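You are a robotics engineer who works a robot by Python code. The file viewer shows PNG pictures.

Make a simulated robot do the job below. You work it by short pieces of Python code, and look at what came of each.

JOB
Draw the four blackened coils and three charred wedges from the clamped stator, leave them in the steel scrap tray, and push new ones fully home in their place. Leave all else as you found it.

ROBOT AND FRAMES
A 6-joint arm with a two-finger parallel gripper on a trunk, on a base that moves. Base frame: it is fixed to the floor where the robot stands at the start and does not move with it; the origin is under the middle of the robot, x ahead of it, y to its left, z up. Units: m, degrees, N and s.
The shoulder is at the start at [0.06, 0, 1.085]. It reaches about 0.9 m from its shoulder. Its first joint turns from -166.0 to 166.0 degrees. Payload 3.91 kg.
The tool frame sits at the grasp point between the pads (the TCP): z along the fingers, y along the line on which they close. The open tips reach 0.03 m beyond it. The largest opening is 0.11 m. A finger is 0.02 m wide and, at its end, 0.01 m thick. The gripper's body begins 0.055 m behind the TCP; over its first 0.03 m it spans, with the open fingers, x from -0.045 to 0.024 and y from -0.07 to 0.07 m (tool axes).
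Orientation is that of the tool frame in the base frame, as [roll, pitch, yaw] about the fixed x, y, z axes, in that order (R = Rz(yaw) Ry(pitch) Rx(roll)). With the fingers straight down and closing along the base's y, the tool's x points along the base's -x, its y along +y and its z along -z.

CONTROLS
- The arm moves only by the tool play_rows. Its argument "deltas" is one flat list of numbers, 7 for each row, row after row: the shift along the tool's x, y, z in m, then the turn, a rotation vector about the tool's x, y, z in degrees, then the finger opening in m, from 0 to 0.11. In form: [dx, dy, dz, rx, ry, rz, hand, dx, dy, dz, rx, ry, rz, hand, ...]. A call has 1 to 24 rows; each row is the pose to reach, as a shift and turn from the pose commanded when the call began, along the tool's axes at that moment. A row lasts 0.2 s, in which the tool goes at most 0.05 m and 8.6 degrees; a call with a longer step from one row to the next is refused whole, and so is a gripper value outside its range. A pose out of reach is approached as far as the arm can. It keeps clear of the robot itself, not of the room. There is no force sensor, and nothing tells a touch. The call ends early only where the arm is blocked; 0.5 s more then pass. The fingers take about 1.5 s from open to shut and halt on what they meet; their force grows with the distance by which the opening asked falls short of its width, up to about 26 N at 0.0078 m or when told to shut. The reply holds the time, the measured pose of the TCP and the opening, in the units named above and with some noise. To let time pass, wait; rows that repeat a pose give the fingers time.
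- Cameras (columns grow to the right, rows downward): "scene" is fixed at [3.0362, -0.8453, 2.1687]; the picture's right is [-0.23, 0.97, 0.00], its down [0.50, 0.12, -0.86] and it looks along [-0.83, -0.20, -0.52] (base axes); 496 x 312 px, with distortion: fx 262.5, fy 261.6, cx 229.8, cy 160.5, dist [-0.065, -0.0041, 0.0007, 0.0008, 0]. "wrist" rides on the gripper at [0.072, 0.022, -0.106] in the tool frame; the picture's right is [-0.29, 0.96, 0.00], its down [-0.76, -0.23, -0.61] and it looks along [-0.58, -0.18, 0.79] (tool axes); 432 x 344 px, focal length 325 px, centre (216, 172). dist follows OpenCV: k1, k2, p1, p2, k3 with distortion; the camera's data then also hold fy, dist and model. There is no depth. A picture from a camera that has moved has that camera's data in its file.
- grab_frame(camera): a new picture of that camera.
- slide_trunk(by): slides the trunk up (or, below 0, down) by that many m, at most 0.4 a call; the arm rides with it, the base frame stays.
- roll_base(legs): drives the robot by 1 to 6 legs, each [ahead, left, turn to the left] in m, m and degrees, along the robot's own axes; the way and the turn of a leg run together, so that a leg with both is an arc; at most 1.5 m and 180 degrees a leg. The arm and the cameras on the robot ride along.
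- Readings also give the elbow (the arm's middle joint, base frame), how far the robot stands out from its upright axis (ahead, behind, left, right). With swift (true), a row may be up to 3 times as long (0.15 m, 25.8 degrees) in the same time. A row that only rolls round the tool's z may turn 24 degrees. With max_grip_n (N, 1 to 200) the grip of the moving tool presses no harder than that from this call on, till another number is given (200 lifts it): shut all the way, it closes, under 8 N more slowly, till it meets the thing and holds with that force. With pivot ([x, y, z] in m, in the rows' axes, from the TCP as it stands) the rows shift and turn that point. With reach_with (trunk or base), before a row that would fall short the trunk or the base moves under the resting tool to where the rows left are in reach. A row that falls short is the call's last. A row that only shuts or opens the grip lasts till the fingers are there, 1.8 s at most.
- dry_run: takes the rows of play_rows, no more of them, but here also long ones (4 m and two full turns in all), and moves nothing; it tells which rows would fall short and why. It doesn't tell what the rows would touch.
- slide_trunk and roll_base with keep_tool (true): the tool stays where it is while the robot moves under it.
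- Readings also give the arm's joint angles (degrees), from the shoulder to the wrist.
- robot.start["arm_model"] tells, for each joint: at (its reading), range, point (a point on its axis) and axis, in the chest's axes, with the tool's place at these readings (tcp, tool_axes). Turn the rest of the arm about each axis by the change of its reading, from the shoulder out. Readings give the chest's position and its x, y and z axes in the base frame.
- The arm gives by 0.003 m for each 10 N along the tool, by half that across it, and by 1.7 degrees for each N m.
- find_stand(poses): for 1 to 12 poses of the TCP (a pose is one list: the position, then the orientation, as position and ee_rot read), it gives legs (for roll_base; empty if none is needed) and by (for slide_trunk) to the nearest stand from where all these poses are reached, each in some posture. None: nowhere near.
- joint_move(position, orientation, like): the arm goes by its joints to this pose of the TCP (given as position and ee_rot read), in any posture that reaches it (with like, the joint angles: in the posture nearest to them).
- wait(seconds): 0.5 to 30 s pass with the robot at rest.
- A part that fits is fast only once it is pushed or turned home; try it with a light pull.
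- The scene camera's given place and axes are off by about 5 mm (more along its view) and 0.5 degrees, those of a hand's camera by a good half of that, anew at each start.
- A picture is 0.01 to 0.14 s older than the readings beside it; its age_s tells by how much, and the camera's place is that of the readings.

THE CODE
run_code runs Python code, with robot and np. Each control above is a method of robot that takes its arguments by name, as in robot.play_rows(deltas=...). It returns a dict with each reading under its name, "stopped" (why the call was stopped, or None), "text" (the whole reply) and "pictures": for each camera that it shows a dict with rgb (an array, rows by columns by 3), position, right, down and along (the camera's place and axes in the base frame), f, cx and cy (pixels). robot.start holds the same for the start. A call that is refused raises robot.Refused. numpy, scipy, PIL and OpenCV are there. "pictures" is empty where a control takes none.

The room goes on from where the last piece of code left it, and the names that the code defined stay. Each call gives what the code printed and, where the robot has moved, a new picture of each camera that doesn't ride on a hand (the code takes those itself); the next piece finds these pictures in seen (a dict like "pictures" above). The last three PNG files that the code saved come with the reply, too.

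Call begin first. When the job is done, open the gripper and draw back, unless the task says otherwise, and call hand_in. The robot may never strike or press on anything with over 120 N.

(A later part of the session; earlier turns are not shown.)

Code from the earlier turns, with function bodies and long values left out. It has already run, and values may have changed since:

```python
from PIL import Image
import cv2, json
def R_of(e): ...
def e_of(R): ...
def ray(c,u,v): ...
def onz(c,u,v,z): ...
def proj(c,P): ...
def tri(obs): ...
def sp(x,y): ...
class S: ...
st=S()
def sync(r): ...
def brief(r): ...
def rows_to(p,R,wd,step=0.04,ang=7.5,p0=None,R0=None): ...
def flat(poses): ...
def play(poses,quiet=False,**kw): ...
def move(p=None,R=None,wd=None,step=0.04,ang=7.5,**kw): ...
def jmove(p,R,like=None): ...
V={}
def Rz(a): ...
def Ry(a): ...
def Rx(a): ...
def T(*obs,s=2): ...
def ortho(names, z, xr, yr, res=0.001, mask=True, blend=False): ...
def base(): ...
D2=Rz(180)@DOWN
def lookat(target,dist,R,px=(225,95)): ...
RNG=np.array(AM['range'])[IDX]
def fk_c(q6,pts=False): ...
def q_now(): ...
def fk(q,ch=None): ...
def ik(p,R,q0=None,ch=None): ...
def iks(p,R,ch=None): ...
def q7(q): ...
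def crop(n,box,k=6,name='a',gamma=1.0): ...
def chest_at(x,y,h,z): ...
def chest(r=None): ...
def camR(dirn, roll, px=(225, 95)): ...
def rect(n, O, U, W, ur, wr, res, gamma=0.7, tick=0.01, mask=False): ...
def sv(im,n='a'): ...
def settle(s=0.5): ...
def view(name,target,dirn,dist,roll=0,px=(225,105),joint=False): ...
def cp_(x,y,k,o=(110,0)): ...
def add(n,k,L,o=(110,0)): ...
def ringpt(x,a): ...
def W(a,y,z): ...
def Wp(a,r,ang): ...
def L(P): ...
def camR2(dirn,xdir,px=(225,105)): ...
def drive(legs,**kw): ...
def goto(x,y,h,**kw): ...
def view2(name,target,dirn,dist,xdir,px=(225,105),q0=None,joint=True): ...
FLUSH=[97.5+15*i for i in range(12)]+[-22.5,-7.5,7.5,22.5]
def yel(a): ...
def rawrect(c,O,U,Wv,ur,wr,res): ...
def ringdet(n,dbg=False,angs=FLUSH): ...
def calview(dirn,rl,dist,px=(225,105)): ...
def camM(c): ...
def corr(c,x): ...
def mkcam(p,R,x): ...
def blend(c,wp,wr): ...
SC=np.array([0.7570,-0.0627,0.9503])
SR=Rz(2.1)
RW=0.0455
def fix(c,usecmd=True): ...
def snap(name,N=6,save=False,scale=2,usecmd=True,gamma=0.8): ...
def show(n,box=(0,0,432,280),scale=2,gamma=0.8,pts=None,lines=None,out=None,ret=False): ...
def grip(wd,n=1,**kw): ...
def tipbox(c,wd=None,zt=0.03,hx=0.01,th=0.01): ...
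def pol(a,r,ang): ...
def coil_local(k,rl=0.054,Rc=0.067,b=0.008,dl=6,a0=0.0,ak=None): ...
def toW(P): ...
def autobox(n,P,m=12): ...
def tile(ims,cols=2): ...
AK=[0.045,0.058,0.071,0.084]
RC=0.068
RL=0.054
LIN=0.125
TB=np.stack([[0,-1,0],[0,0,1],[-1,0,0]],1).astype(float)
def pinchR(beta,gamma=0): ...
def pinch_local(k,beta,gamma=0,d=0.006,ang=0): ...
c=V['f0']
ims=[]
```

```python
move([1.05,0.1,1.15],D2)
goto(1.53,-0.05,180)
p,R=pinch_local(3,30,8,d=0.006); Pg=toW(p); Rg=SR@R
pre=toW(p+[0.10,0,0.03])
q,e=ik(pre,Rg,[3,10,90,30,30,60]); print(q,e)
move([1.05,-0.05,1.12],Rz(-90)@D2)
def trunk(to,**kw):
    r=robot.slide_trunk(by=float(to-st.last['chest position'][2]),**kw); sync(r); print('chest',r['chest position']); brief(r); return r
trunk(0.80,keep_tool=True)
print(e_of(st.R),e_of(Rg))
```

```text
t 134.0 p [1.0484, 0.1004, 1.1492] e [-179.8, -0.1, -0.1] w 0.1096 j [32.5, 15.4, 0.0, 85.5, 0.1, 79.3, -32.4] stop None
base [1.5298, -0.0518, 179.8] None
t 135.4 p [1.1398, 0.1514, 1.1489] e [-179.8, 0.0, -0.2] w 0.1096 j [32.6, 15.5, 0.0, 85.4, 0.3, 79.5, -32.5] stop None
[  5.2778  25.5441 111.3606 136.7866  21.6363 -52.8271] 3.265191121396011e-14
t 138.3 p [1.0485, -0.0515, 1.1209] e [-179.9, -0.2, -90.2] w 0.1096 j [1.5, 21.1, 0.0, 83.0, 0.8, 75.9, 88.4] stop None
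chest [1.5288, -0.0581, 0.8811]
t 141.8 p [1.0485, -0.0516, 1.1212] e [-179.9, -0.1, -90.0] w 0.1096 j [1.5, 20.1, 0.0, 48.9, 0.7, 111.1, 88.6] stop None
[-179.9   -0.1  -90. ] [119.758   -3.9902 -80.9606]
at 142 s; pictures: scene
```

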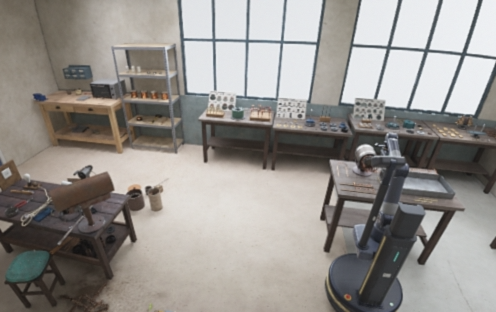

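```python
move(pre,Rg,wd=0.022); trunk(0.80,keep_tool=True)
move(toW(p+[0.03,0,0.0173]),Rg); settle(); c=snap('g3a')
Ls=[toW(coil_local(k,RL,RC)) for k in range(4)]
show('g3a',scale=3,lines=Ls+tipbox(c),gamma=0.6); print(st.last['text'])
```

```text
t 144.6 p [0.961, -0.0516, 1.0587] e [119.7, -3.8, -80.9] w 0.0221 j [7.5, 6.4, 0.0, 93.3, 39.7, 26.8, 48.8] stop None
chest [1.5302, -0.0576, 0.8017]
t 146.5 p [0.9605, -0.0513, 1.0586] e [119.7, -3.8, -80.9] w 0.0221 j [7.6, 4.8, 0.0, 81.4, 27.8, 38.2, 62.8] stop None
t 147.4 p [0.8925, -0.0552, 1.0462] e [119.7, -3.8, -80.9] w 0.0221 j [5.6, 15.4, 0.0, 71.8, 26.1, 36.3, 64.8] stop None
t: 147.9
position: [0.8926, -0.0551, 1.0462]
ee_rot: [119.7, -3.8, -80.9]
width: 0.0221
joint angles: [5.6, 15.4, 0.0, 71.9, 26.1, 36.2, 64.8]
elbow: [1.4008, -0.0419, 1.1613]
trunk travel left (down, up): [-0.238, 0.352]
robot x, y, heading: [1.5298, -0.0518, 179.8]
stands out: [0.676, 0.296, 0.299, 0.296]
chest position: [1.53, -0.0576, 0.8017]
chest axes: [[-1.0, 0.002, -0.0006], [-0.002, -0.9999, -0.0099], [-0.0006, -0.0099, 1.0]]
at 148 s; pictures: scene, g3a.png
```

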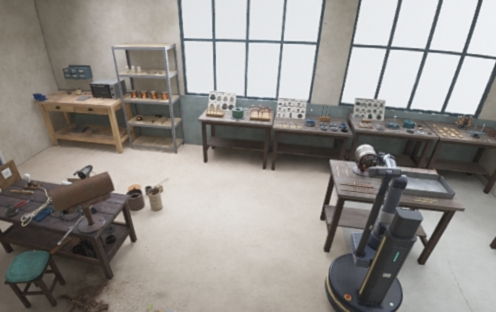

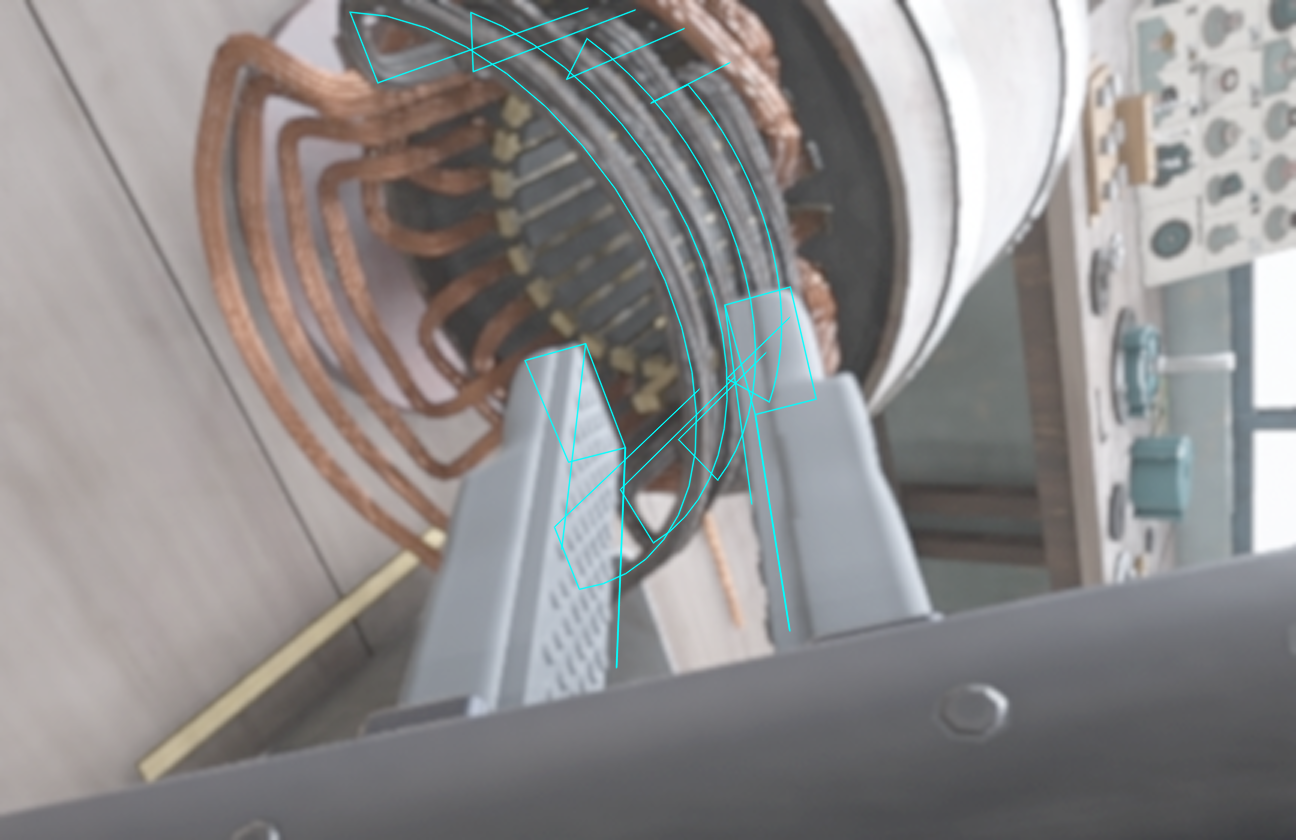

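```python
RING=toW([pol(0,RW,a) for a in FLUSH])
move(Pg-Rg[:,2]*0.012,Rg,step=0.01); settle(); c=snap('g3b')
a=show('g3a',box=(130,0,290,200),scale=5,lines=Ls,pts=RING,gamma=0.6,ret=True)
b=show('g3b',box=(130,0,290,200),scale=5,lines=[l[2:-2] for l in Ls]+tipbox(c),pts=RING,gamma=0.6,ret=True)
sv(np.hstack([a,b]))
```

```text
t 149.0 p [0.8726, -0.0537, 1.0367] e [119.8, -4.3, -80.9] w 0.0221 j [5.7, 18.6, 0.0, 69.6, 27.0, 35.6, 64.1] stop None
at 149 s; pictures: scene, a.png
```

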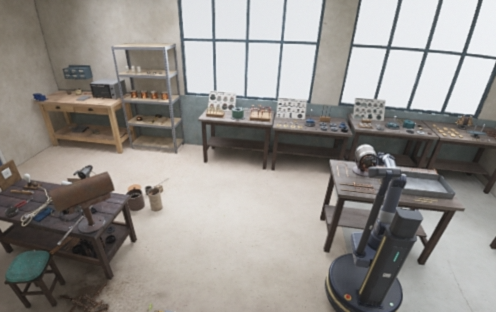

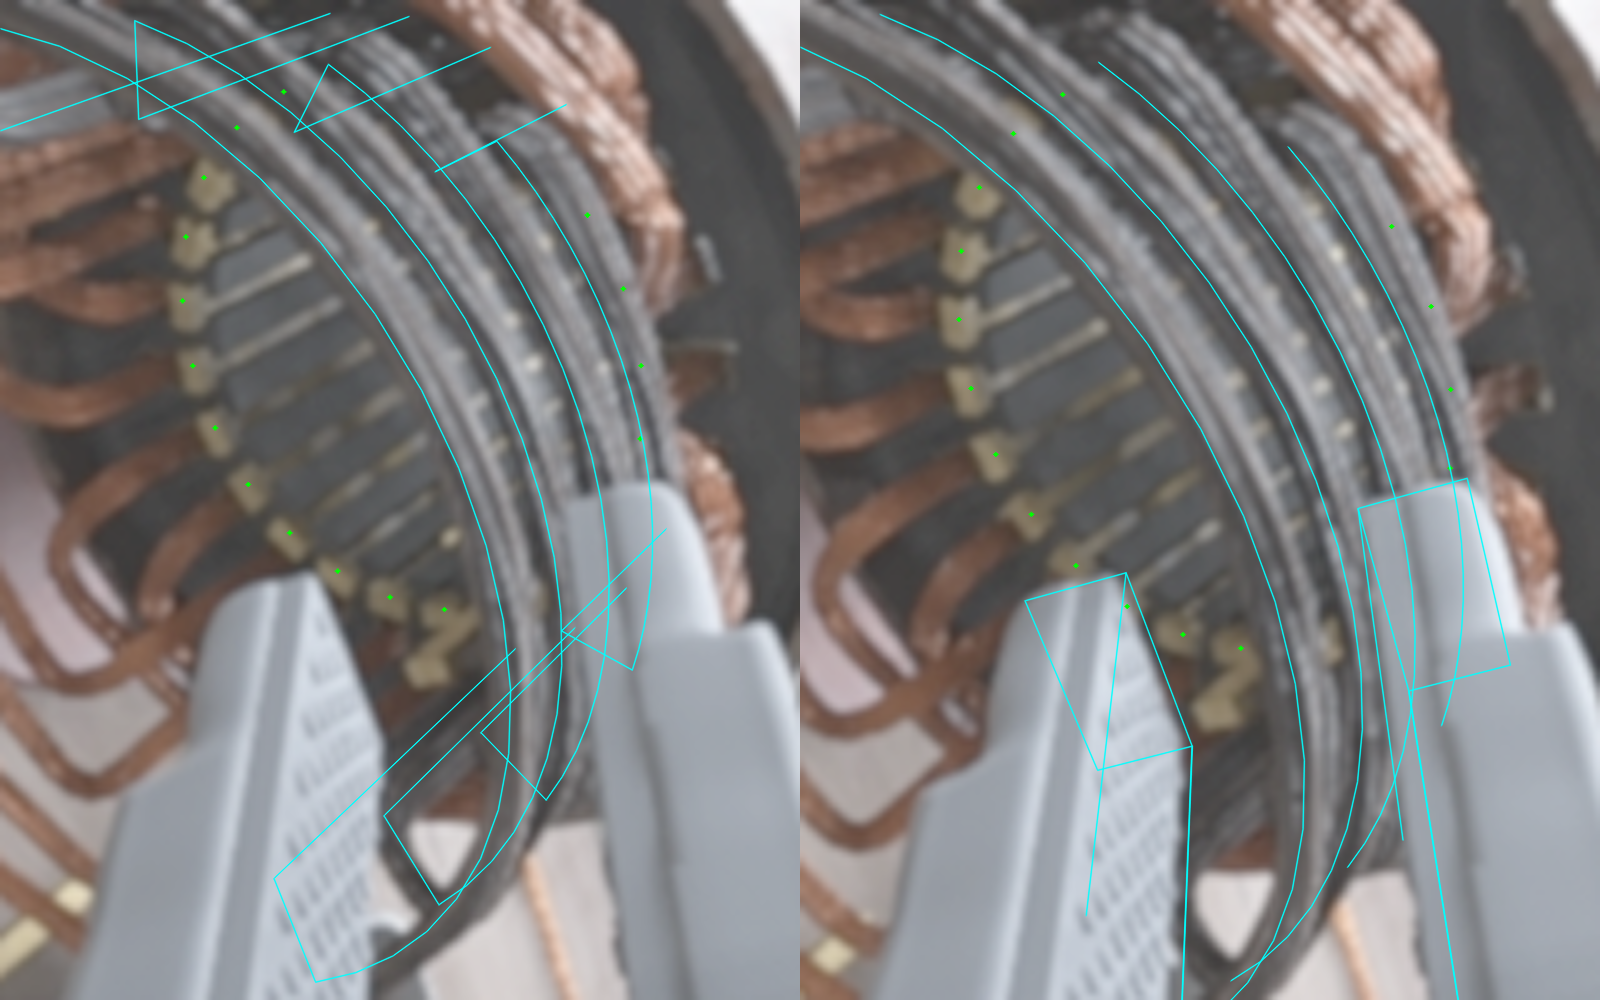

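```python
RC=0.0688
AXS=SR[:,0]
p,R=pinch_local(3,30,8,d=0.006); Pg=toW(p)
move(Pg,Rg,step=0.006); grip(0.0); r=settle(); brief(r); print('dev',L(r['position'])-L(st.p)); c=snap('g3c')
r=move(Pg+AXS*0.010,step=0.003); r=settle(); print('dev',L(r['position'])-L(st.p),r['width']); c=snap('g3d')
a=show('g3c',box=(80,0,300,220),scale=4,gamma=0.6,ret=True); b=show('g3d',box=(80,0,300,220),scale=4,gamma=0.6,ret=True); sv(np.hstack([a,b]))
```

```text
t 150.3 p [0.8618, -0.0566, 1.0297] e [119.8, -4.3, -80.9] w 0.0221 j [5.2, 20.4, 0.0, 68.3, 26.7, 35.0, 64.5] stop None
t 151.5 p [0.8617, -0.0562, 1.0294] e [119.9, -4.2, -80.9] w 0.0064 j [5.3, 20.5, 0.0, 68.2, 26.6, 35.1, 64.5] stop None
dev [ 0.0003 -0.0007 -0.0016]
t 152.6 p [0.8715, -0.0532, 1.0303] e [119.9, -4.1, -80.9] w 0.0064 j [5.6, 18.9, 0.0, 70.2, 27.3, 35.0, 63.7] stop None
dev [-0.      0.0019 -0.0007] 0.0064
at 153 s; pictures: scene, a.png
```

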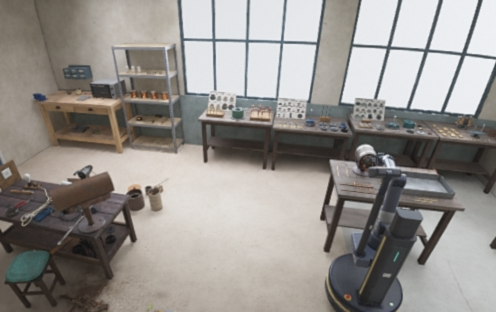

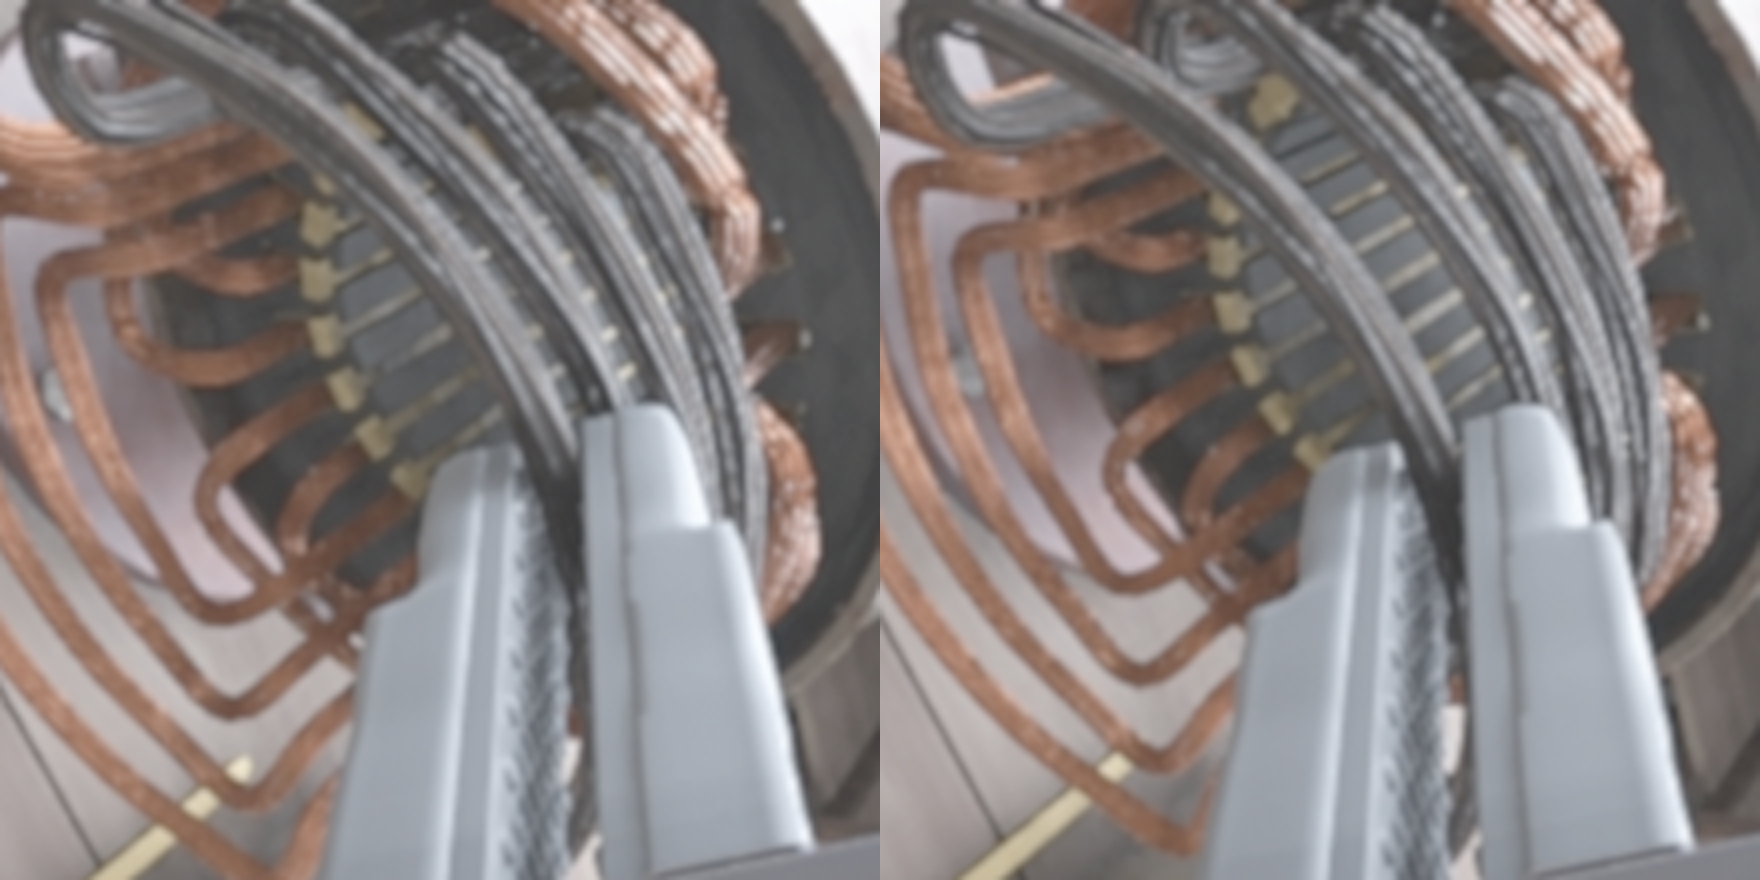

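```python
ims=[]
for dd in (0.05,0.09,0.115,0.135):
    move(Pg+AXS*dd,step=0.008,quiet=True); r=settle(); print(dd,'dev',L(r['position'])-L(st.p),r['width']); n='g3_%d'%(dd*1000); snap(n)
    ims.append(show(n,box=(60,0,380,220),scale=3,gamma=0.6,ret=True))
sv(tile(ims))
```

```text
0.05 dev [-0.001   0.0018 -0.0009] 0.0064
0.09 dev [-0.0005 -0.001   0.001 ] 0.0064
0.115 dev [ 0.0002 -0.0003 -0.0004] 0.0064
0.135 dev [ 0.0004 -0.001   0.0009] 0.0064
at 160 s; pictures: scene, a.png
```

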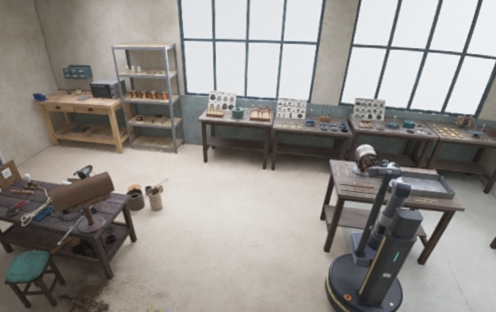

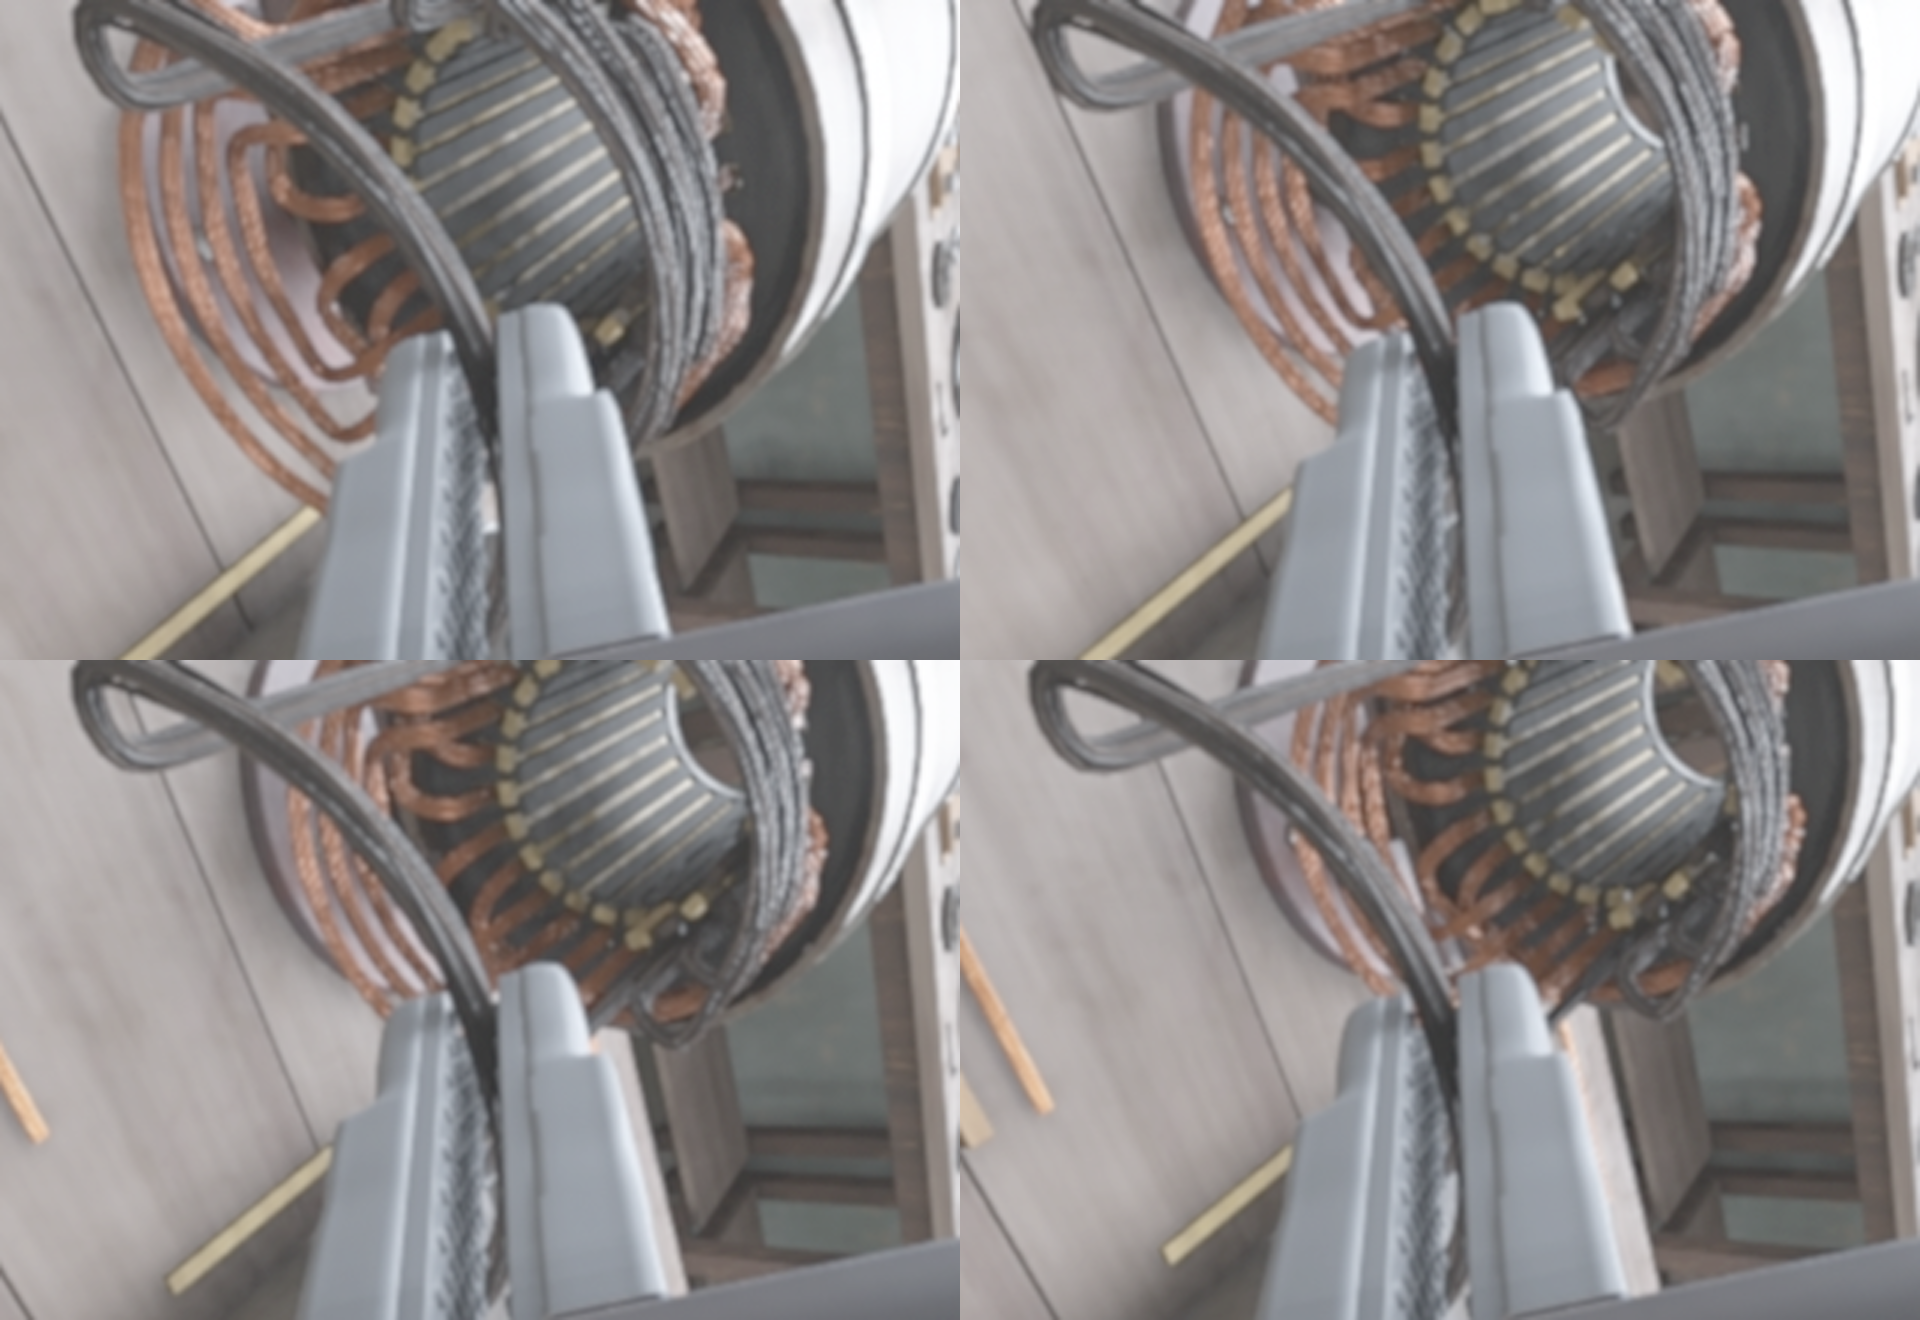

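```python
ims=[]
for dd in (0.16,0.19,0.235):
    move(Pg+AXS*dd,step=0.008,quiet=True); r=settle(); print(dd,'dev',L(r['position'])-L(st.p),r['width'],r['joint angles']); n='g3_%d'%(dd*1000); snap(n)
    ims.append(show(n,box=(60,0,380,220),scale=3,gamma=0.6,ret=True))
settle(8); snap('g3_w'); ims.append(show('g3_w',box=(60,0,380,220),scale=3,gamma=0.6,ret=True))
sv(tile(ims))
```

```text
0.16 dev [-0.0003 -0.0002 -0.0004] 0.0065 [9.5, -4.4, 0.0, 94.4, 32.7, 36.1, 57.1]
0.19 dev [ 0.0006  0.0001 -0.0003] 0.0069 [10.8, -9.2, 0.0, 98.0, 33.3, 37.8, 56.4]
0.235 dev [-0.0148  0.0003  0.0009] 0.0069 [12.6, -14.0, 0.0, 101.4, 34.2, 40.0, 55.2]
at 173 s; pictures: scene, a.png
```

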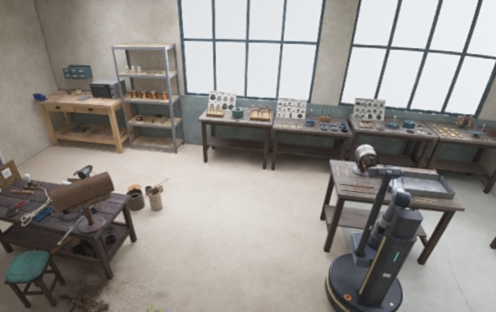

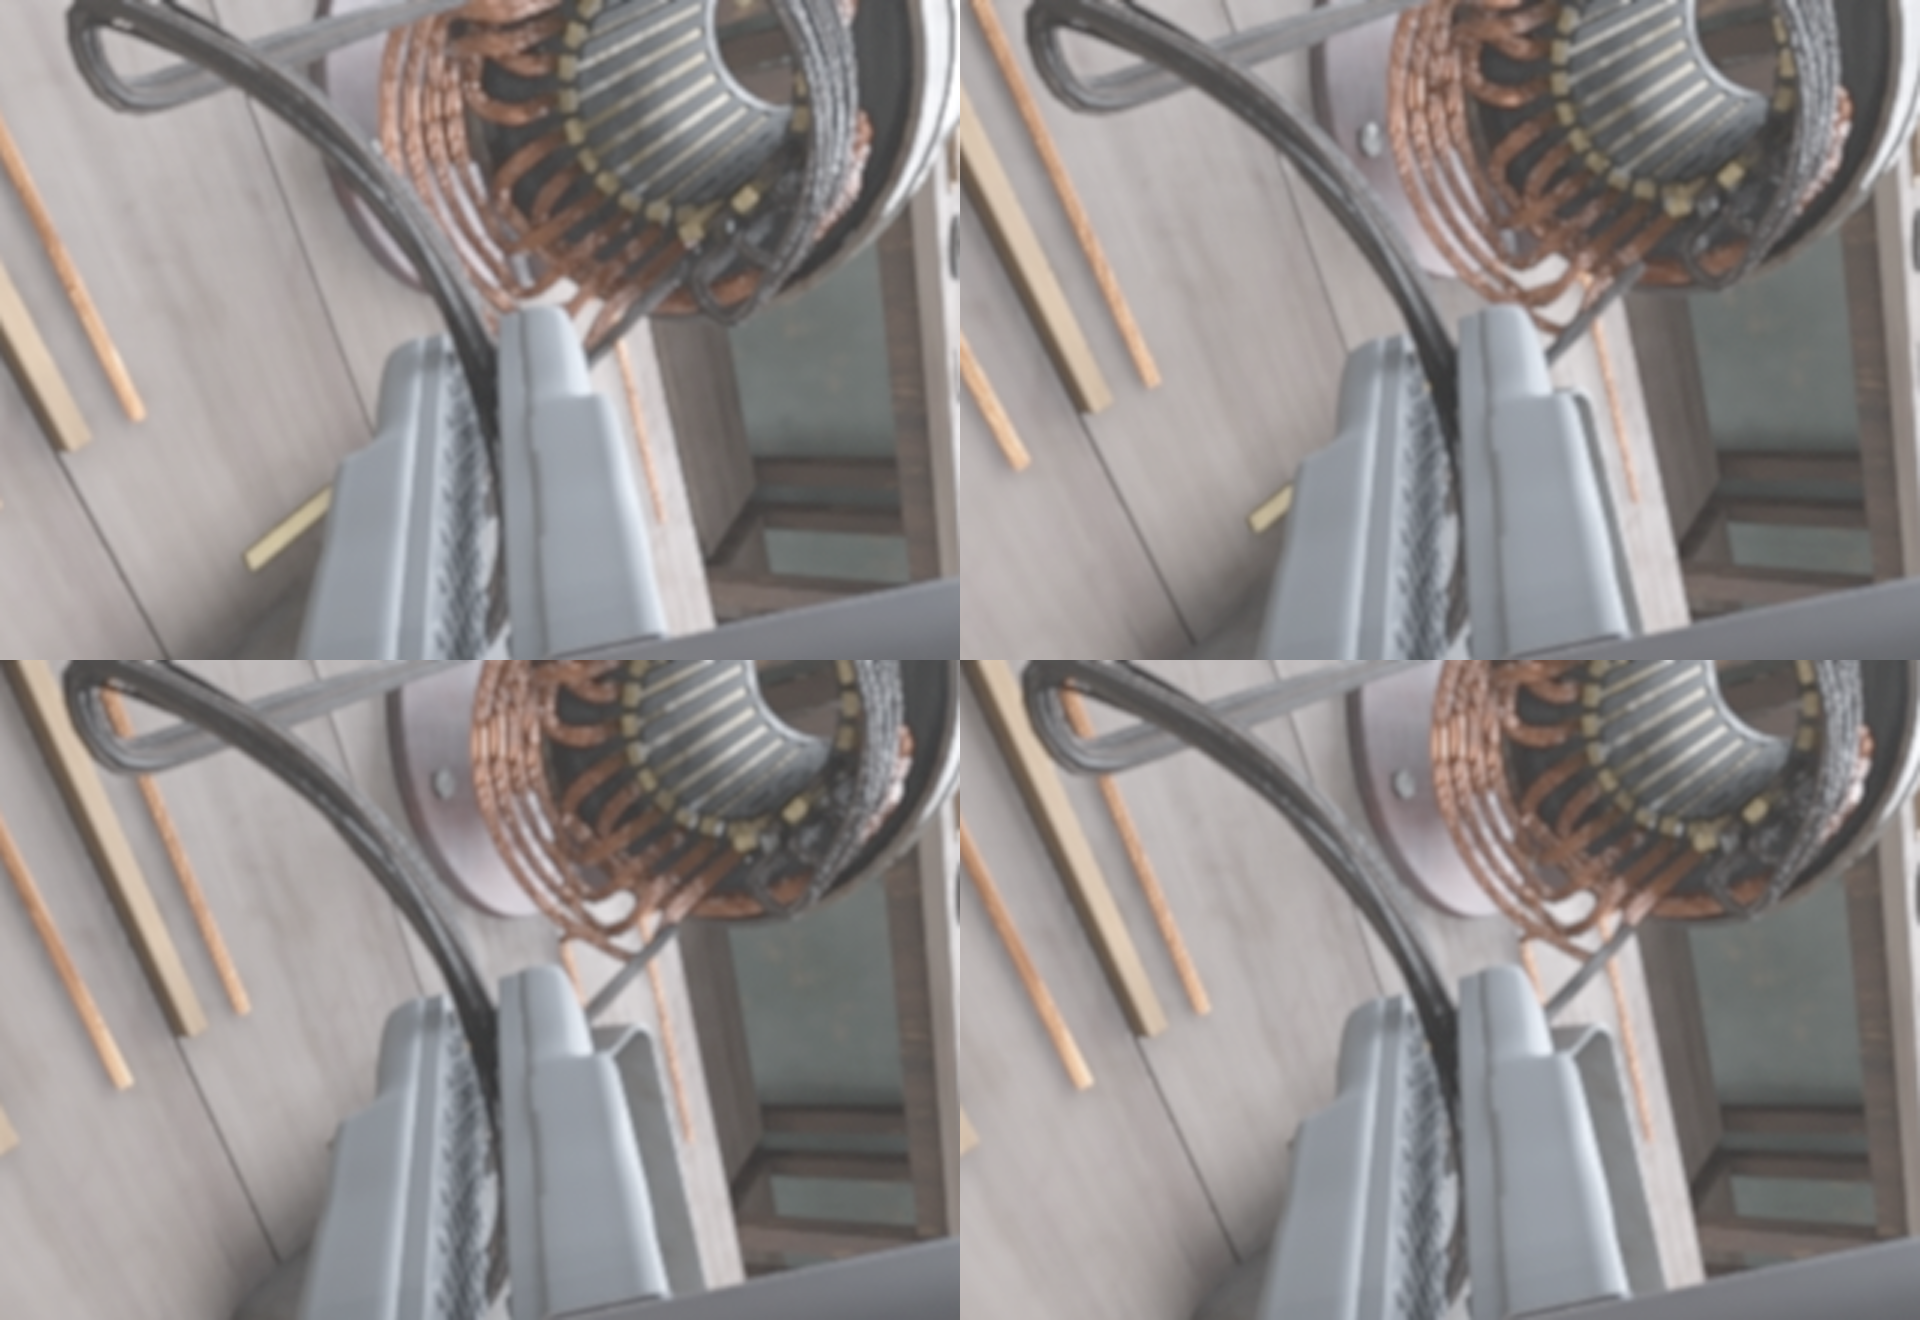

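```python
def play(poses,quiet=False,**kw):
    for i in range(0,len(poses),24):
        ch=poses[i:i+24]
        r=robot.play_rows(deltas=flat(ch),**kw); st.last=r; st.w=ch[-1][2]
        err=np.linalg.norm(np.array(r['position'])-ch[-1][0])
        if r['stopped'] or err>0.02 or 'out of reach' in r['text']:
            print('STOP/SHORT',r['stopped'],err); print('\n'.join(l for l in r['text'].split('\n') if not l.startswith(('chest','stands','trunk','elbow','robot x')))); sync(r); st.bad=True; return r
        st.p,st.R=np.array(ch[-1][0],float),ch[-1][1]
    st.bad=False
    if not quiet: brief(r)
    return r
sync(st.last); p0=st.p.copy()
r=drive([[-0.04,0,0]]); r=settle(); snap('g3_x')
r=move(st.p+[0,0,0.02],step=0.01); r=settle(); print(r['position']-st.p); snap('g3_y')
settle(10); snap('g3_z')
ims=[show(n,box=(60,0,380,220),scale=2,gamma=0.6,ret=True) for n in ('g3_135','g3_x','g3_y','g3_z')]
sv(tile(ims))
```

```text
base [1.5689, -0.0499, 179.9] None
t 174.4 p [1.121, -0.0474, 1.0313] e [120.1, -4.3, -80.9] w 0.0069 j [12.6, -13.9, 0.0, 101.4, 34.2, 40.0, 55.2] stop None
t 176.0 p [1.1214, -0.0485, 1.0506] e [120.1, -4.3, -80.9] w 0.0069 j [12.5, -14.0, 0.0, 98.1, 32.1, 42.8, 58.1] stop None
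[0.0003 0.0005 0.0001]
at 186 s; pictures: scene, a.png
```

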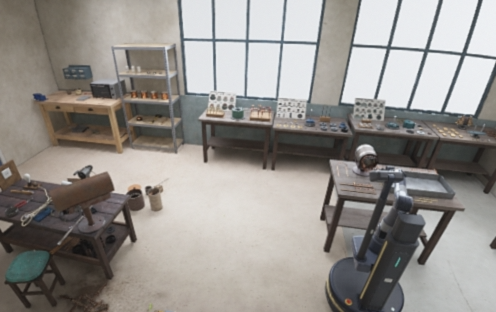

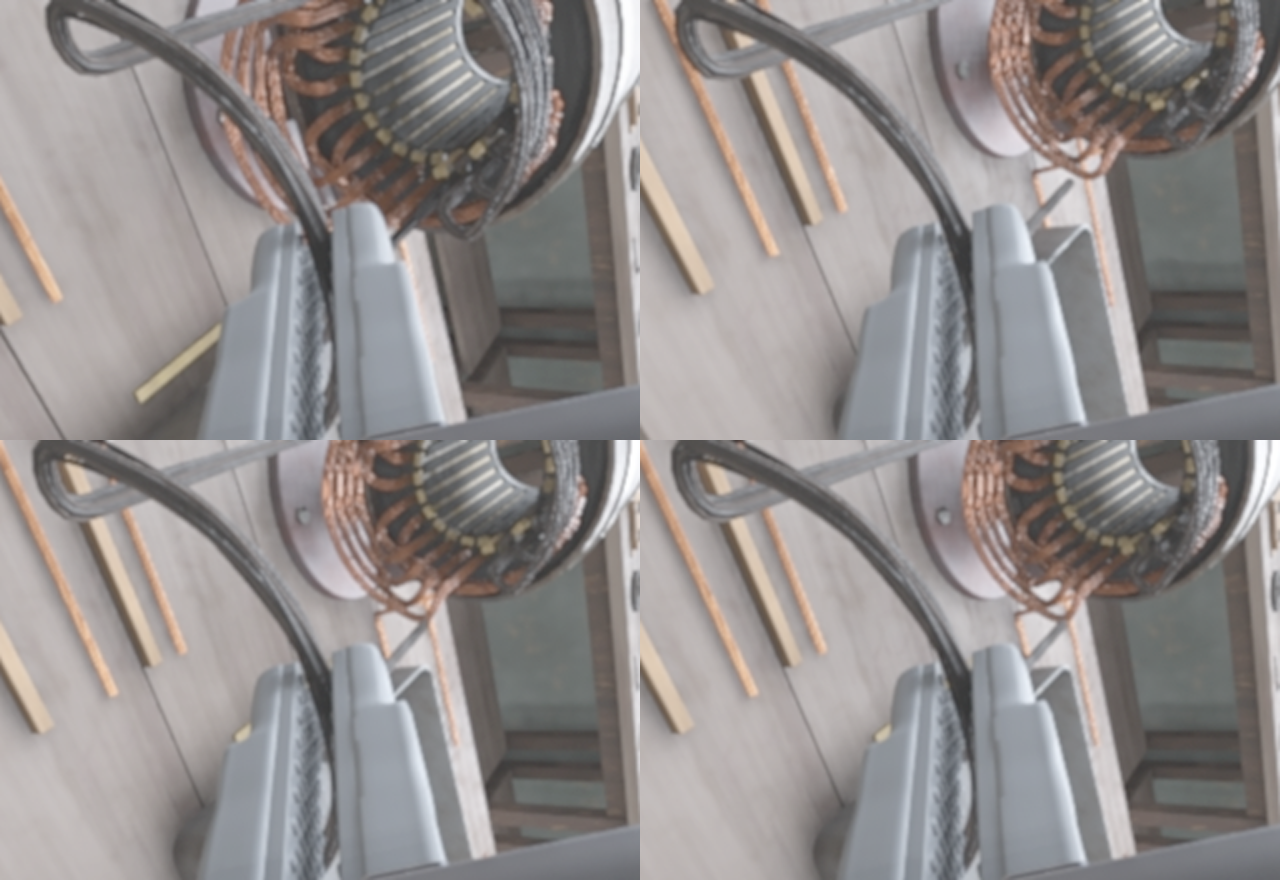

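```python
sv(np.vstack([ortho(['v4','v3'],0.85,(0.62,1.05),(0.0,0.75),res=0.0008),ortho(['v5','t2','t1'],0.85,(0.62,1.05),(0.0,0.75),res=0.0008)]))
```

```text
at 186 s; pictures: a.png
```

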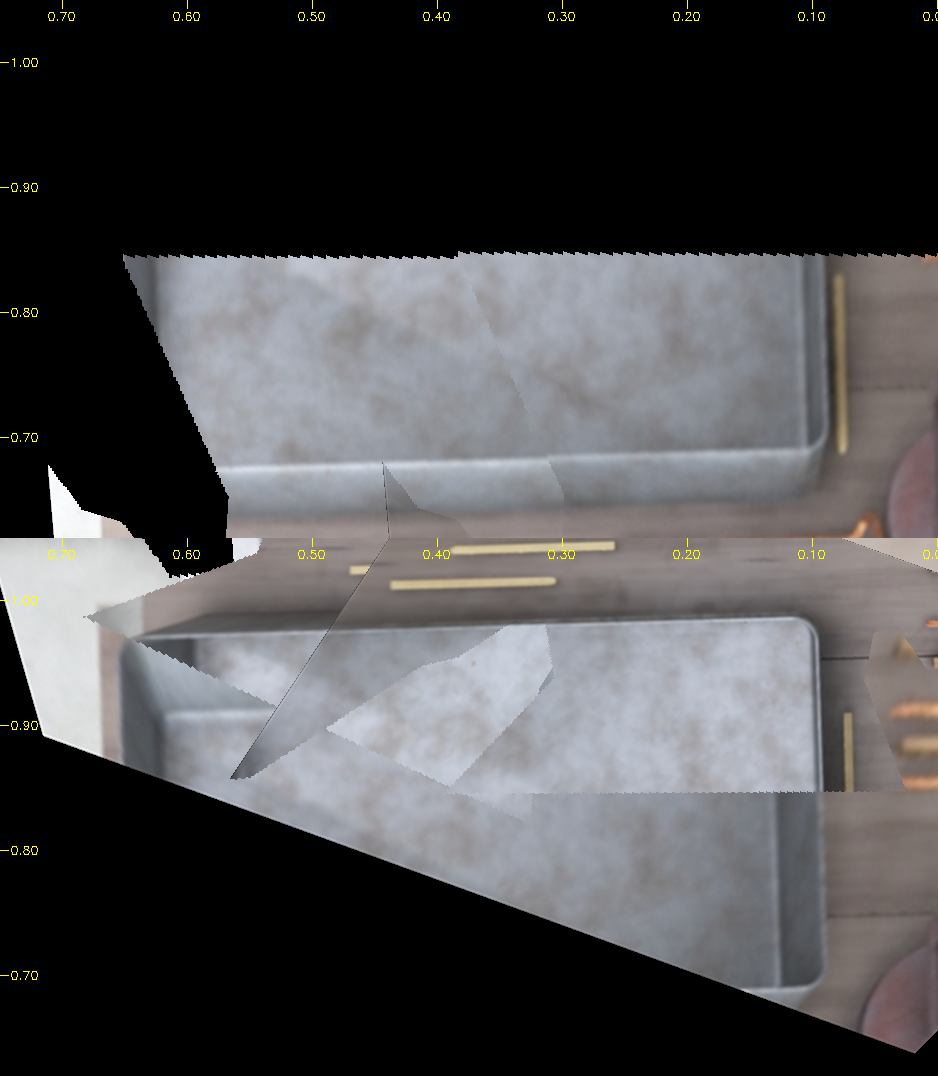

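```python
ZT=0.780; TC=np.array([0.832,0.372,0]); TRr=Rz(1.7)
def boxpts(xr,yr,zr,s=0.008):
    g=[np.linspace(a,b,max(2,int((b-a)/s)+1)) for a,b in (xr,yr,zr)]
    P=np.stack(np.meshgrid(*g,indexing='ij'),-1).reshape(-1,3)
    m=np.zeros(len(P),bool)
    for i,(a,b) in enumerate((xr,yr,zr)): m|=np.isclose(P[:,i],a)|np.isclose(P[:,i],b)
    return P[m]
def handpts(wd):
    f=[]
    for s_ in (1,-1):
        for (z0,z1,t) in ((0.012,0.03,0.010),(-0.02,0.012,0.017),(-0.055,-0.02,0.022)):
            P=boxpts((-0.01,0.01),(wd/2,wd/2+t),(z0,z1),0.003); P[:,1]*=s_; f.append(P)
    return dict(fing=np.vstack(f),body=boxpts((-0.045,0.024),(-0.07,0.07),(-0.085,-0.055)),back=np.vstack([boxpts((-0.05,0.05),(-0.07,0.07),(-0.12,-0.085)),boxpts((-0.045,0.045),(-0.045,0.045),(-0.25,-0.12))]),cam=boxpts((0.05,0.10),(-0.006,0.044),(-0.135,-0.085)))
def sdbox(P,c,h):
    d=np.abs(P-c)-h; return np.linalg.norm(np.maximum(d,0),axis=1)+np.minimum(d.max(1),0)
def envd(P):
    Q=(P-TC)@TRr; o={}
    o['table']=sdbox((P-[0.785,0.18,0])@Rz(1.7),np.array([0,0,0.76]),np.array([0.305,0.535,0.02]))
    w_=np.abs(sdbox(Q[:,:2],np.zeros(2),np.array([0.148,0.281])))-0.002
    o['tray']=np.where(Q[:,2]>0.852,np.hypot(np.maximum(w_,0),Q[:,2]-0.852),w_)
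    S_=(P-SC)@SR; r_=np.hypot(S_[:,1],S_[:,2])
    def cyl(a0,a1,R_):
        d=np.stack([np.maximum(a0-S_[:,0],S_[:,0]-a1),r_-R_],1); return np.linalg.norm(np.maximum(d,0),axis=1)+np.minimum(d.max(1),0)
    o['stator']=cyl(-0.17,0.008,0.088); o['head']=cyl(0,0.088,0.074)
    B=P-W(-0.078,0,0); o['stand']=np.minimum(sdbox(B@SR,np.array([0,0,-0.11]),np.array([0.07,0.07,0.06])),np.maximum(np.hypot(B[:,0],B[:,1])-0.09,P[:,2]-0.795))
    return o
def clear(p,R,wd=0.02,extra=None,skip=()):
    H=handpts(wd); 
    if extra is not None: H['load']=extra
    out=[]
    for k,P in H.items():
        for e,d in envd(P@R.T+p).items():
            if e not in skip: out.append((round(d.min()*1000),k,e))
    return sorted(out)[:4]
def dens(P,s=0.004):
    o=[]
    for a,b in zip(P[:-1],P[1:]):
        n=max(1,int(np.linalg.norm(b-a)/s)); o+= [a+(b-a)*i/n for i in range(n)]
    return np.array(o+[P[-1]])
def coil_in_tool(k,beta,gamma,droop=0):
    p,R=pinch_local(k,beta,gamma); P=dens(coil_local(k,RL,RC,a0=-LIN)); g=np.array([AK[k],0,RC])
    P=(P-g)@Ry(-droop).T+g
    return (P-p)@R
def place_pose(k,xy,head,beta,gamma,extra,droop,gap=0.008):
    p,R=pinch_local(k,beta,gamma); Rw=Rz(head-180)@Ry(-extra)@R
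    C=coil_in_tool(k,beta,gamma,droop)@Rw.T
    pp=np.r_[xy,0]-Rw[:,2]*0.024; pp[2]=ZT+0.006+gap-C[:,2].min()
    return pp,Rw
print(coil_in_tool(3,30,8,0)[[0,-1]],coil_in_tool(3,30,8,6)[[0,-1]])
c=V['g3_z']; show('g3_z',box=(60,0,380,220),scale=3,lines=[coil_in_tool(3,30,8,dr)@c['R'].T+c['P'] for dr in (0,6)],out='a')
for k,xy,hd,ex in ((3,(0.77,0.40),95,0),(3,(0.785,0.39),97,0),(2,(0.90,0.40),93,0),(1,(0.78,0.20),93,12),(0,(0.90,0.20),93,15)):
    pp,Rw=place_pose(k,xy,hd,30,8,ex,6); 
    print(k,pp,clear(pp,Rw,0.03,coil_in_tool(k,30,8,6)),[(np.round(q),round(e,1)) for q,e in [ik(pp,Rw,[10,40,50,-60,60,140],chest_at(bx,by,180,0.8)) for bx,by in ((1.57,-0.05),(1.48,0.1))]])
```

```text
[[ 0.0235  0.051   0.2413]
 [-0.0825  0.051   0.2264]] [[ 0.0229  0.0286  0.2454]
 [-0.0831  0.0286  0.2305]]
3 [0.7751 0.3798 0.8891] [(14, 'load', 'table'), (18, 'load', 'tray'), (62, 'back', 'tray'), (72, 'fing', 'table')] [(array([ 21.,  75.,   2., -50.,  63., 154.]), np.float64(5.4)), (array([ 10.,  55.,  36., -58.,  69., 172.]), np.float64(0.7))]
3 [0.7908 0.37   0.8891] [(14, 'load', 'table'), (28, 'load', 'tray'), (72, 'fing', 'table'), (73, 'body', 'table')] [(array([ 20.,  74.,   2., -49.,  64., 152.]), np.float64(3.5)), (array([ 10.,  51.,  42., -57.,  66., 172.]), np.float64(1.4))]
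2 [0.9044 0.3796 0.8742] [(10, 'back', 'tray'), (14, 'load', 'table'), (15, 'body', 'tray'), (17, 'load', 'tray')] [(array([ 24.,  57.,  36., -56.,  58., 167.]), np.float64(0.0)), (array([ 15.,  35.,  66., -55.,  62., 172.]), np.float64(5.4))]
1 [0.7843 0.1825 0.9006] [(7, 'back', 'head'), (10, 'back', 'stator'), (14, 'load', 'table'), (30, 'body', 'tray')] [(array([  7.,  70.,   2., -45.,  84., 160.]), np.float64(3.0)), (array([ -6.,  57.,  23., -47.,  92., 172.]), np.float64(2.5))]
0 [0.9042 0.1834 0.896 ] [(14, 'load', 'table'), (29, 'body', 'tray'), (47, 'back', 'head'), (49, 'load', 'tray')] [(array([  9.,  46.,  44., -43.,  73., 171.]), np.float64(0.0)), (array([ -3.,  32.,  61., -39.,  81., 172.]), np.float64(6.6))]
at 186 s; pictures: a.png
```

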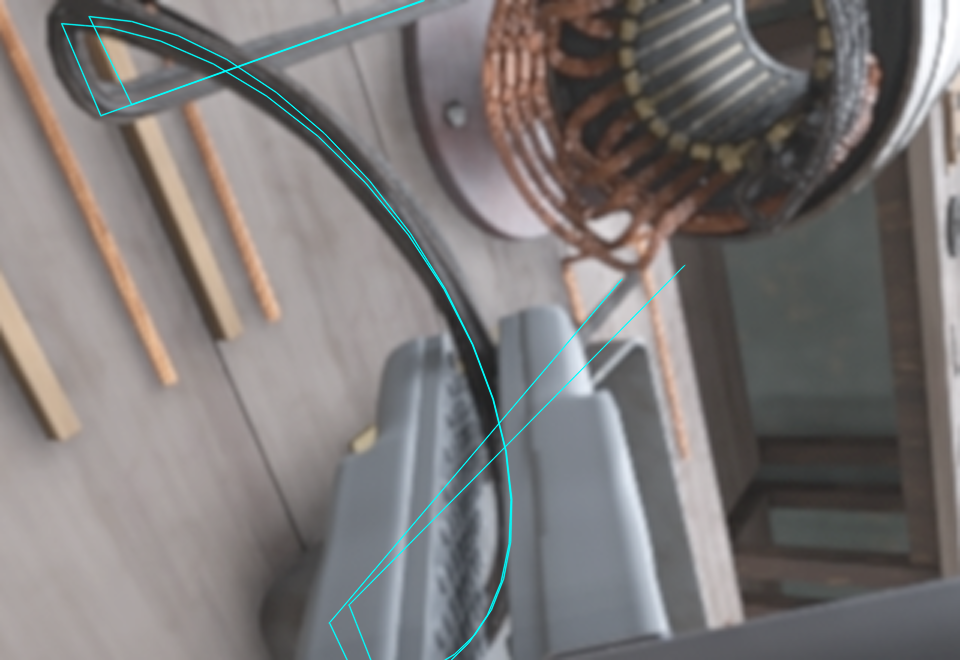

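```python
LIN=0.138
def margin(q):
    lo=RNG[:,0].copy(); lo[1]=-12; m=np.minimum(q-lo,RNG[:,1]-q); m[2]=min(q[2]-15,m[2]); return min(m.min(),abs(q[4])-8)
def search(poses,q0,bxs,bys,czs,head=180):
    out=[]
    for bx in bxs:
        for by in bys:
            for cz in czs:
                ch=chest_at(bx,by,head,cz); m=1e9; qs=[]; qq=q0
                for p,R in poses:
                    q,e=ik(p,R,qq,ch); m=min(m,margin(q) if e<0.05 else -e); qs.append(np.round(q)); qq=q
                out.append((round(m,1),bx,by,cz,qs))
    out.sort(key=lambda t:-t[0])
    for o in out[:4]: print(o)
    return out
pp,Rw=place_pose(3,(0.785,0.39),99,30,8,0,5); print(clear(pp,Rw,0.03,coil_in_tool(3,30,8,5)))
o=search([(pp,Rw),(pp+[0,0,0.13],Rw)],[10,40,50,-60,60,140],(1.42,1.47),(-0.05,0.05,0.15),(0.62,0.7,0.8))
pp2,Rw2=place_pose(2,(0.90,0.39),95,30,8,0,5); print(clear(pp2,Rw2,0.03,coil_in_tool(2,30,8,5)))
o=search([(pp2,Rw2),(pp2+[0,0,0.13],Rw2)],[10,40,50,-60,60,140],(1.42,1.47,1.55),(-0.05,0.05,0.15),(0.62,0.7,0.8))
```

```text
[(14, 'load', 'table'), (19, 'load', 'tray'), (70, 'body', 'table'), (70, 'fing', 'table')]
(np.float64(3.9), 1.42, 0.05, 0.7, [array([ 16.,  38.,  50., -54.,  62., 164.]), array([ 16.,  43.,  19., -47.,  79., 143.])])
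(np.float64(3.5), 1.42, -0.05, 0.8, [array([ 26.,  47.,  52., -58.,  48., 168.]), array([ 26.,  45.,  33., -46.,  61., 148.])])
(np.float64(0.0), 1.42, 0.15, 0.7, [array([  5.,  34.,  55., -58.,  70., 172.]), array([  5.,  38.,  27., -53.,  84., 151.])])
(np.float64(-0.5), 1.47, 0.05, 0.8, [array([ 15.,  49.,  47., -58.,  58., 172.]), array([ 15.,  48.,  27., -51.,  70., 154.])])
[(5, 'back', 'tray'), (11, 'body', 'tray'), (14, 'load', 'table'), (17, 'load', 'tray')]
(np.float64(10.8), 1.42, 0.05, 0.62, [array([ 19.,  21.,  64., -53.,  65., 161.]), array([ 19.,  26.,  33., -47.,  81., 141.])])
(np.float64(10.2), 1.47, -0.05, 0.7, [array([ 28.,  36.,  55., -53.,  54., 162.]), array([ 28.,  38.,  29., -43.,  70., 142.])])
(np.float64(8.6), 1.42, -0.05, 0.7, [array([ 31.,  29.,  66., -54.,  49., 163.]), array([ 31.,  29.,  43., -43.,  64., 143.])])
(np.float64(3.9), 1.47, 0.15, 0.62, [array([  5.,  25.,  57., -57.,  77., 168.]), array([  5.,  32.,  24., -55.,  92., 146.])])
at 186 s; pictures: none, as the robot has not moved
```

```python
PL={}
for k,xy,hd,ex in ((3,(0.775,0.355),268,0),(2,(0.895,0.345),270,0),(1,(0.765,0.575),268,10),(0,(0.895,0.56),268,14)):
    pp,Rw=place_pose(k,xy,hd,30,8,ex,5,gap=0.004); PL[k]=(pp,Rw); print(k,pp,clear(pp,Rw,0.03,coil_in_tool(k,30,8,5)))
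    o=search([(pp,Rw),(pp+[0,0,0.12],Rw)],[0,40,50,60,60,20],(1.44,),(0.45,0.6,0.75),(0.8,))
```

```text
3 [0.7724 0.3757 0.8827] [(10, 'load', 'table'), (21, 'load', 'tray'), (33, 'back', 'tray'), (38, 'body', 'tray')]
(np.float64(-0.4), 1.44, 0.6, 0.8, [array([-5., 59., 30., 60., 93.,  4.]), array([ -5.,  63.,   2.,  64., 104.,  25.])])
(np.float64(-0.9), 1.44, 0.45, 0.8, [array([  9.,  61.,  27.,  60., 105.,  -2.]), array([  9.,  63.,   2.,  67., 114.,  20.])])
(np.float64(-2.6), 1.44, 0.75, 0.8, [array([-18.,  68.,  13.,  59.,  85.,  17.]), array([-18.,  64.,   2.,  59.,  91.,  30.])])
2 [0.8917 0.3656 0.8681] [(10, 'load', 'table'), (23, 'load', 'tray'), (46, 'back', 'tray'), (51, 'fing', 'table')]
(np.float64(27.4), 1.44, 0.75, 0.8, [array([-22.,  46.,  57.,  63.,  73.,  -1.]), array([-22.,  42.,  42.,  59.,  82.,  16.])])
(np.float64(22.2), 1.44, 0.6, 0.8, [array([ -7.,  40.,  67.,  61.,  84., -12.]), array([-7., 35., 54., 60., 93.,  4.])])
(np.float64(7.8), 1.44, 0.45, 0.8, [array([ 10.,  40.,  66.,  56.,  97., -19.]), array([ 10.,  36.,  52.,  59., 107.,  -4.])])
1 [0.7623 0.5933 0.8907] [(10, 'load', 'table'), (28, 'fing', 'tray'), (30, 'body', 'tray'), (31, 'load', 'tray')]
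(np.float64(-2.5), 1.44, 0.75, 0.8, [array([ -0.,  62.,  19.,  51., 102.,   9.]), array([ -0.,  61.,   2.,  56., 110.,  24.])])
(np.float64(-4.4), 1.44, 0.6, 0.8, [array([ 13.,  67.,   9.,  53., 115.,   4.]), array([ 13.,  59.,   7.,  57., 115.,  14.])])
(np.float64(-9.3), 1.44, 0.45, 0.8, [array([ 25.,  66.,  14.,  50., 115.,  -7.]), array([ 25.,  58.,  12.,  56., 115.,   2.])])
0 [0.8923 0.5772 0.8906] [(10, 'load', 'table'), (23, 'body', 'tray'), (43, 'fing', 'tray'), (43, 'load', 'tray')]
(np.float64(13.2), 1.44, 0.75, 0.8, [array([-3., 35., 63., 46., 88., -3.]), array([ -3.,  34.,  45.,  48., 102.,  12.])])
(np.float64(0.3), 1.44, 0.6, 0.8, [array([ 13.,  38.,  60.,  43., 101., -14.]), array([ 13.,  37.,  41.,  48., 115.,   1.])])
(np.float64(-5.4), 1.44, 0.45, 0.8, [array([ 28.,  47.,  44.,  40., 115., -21.]), array([ 28.,  38.,  42.,  45., 115., -12.])])
at 186 s; pictures: none, as the robot has not moved
```

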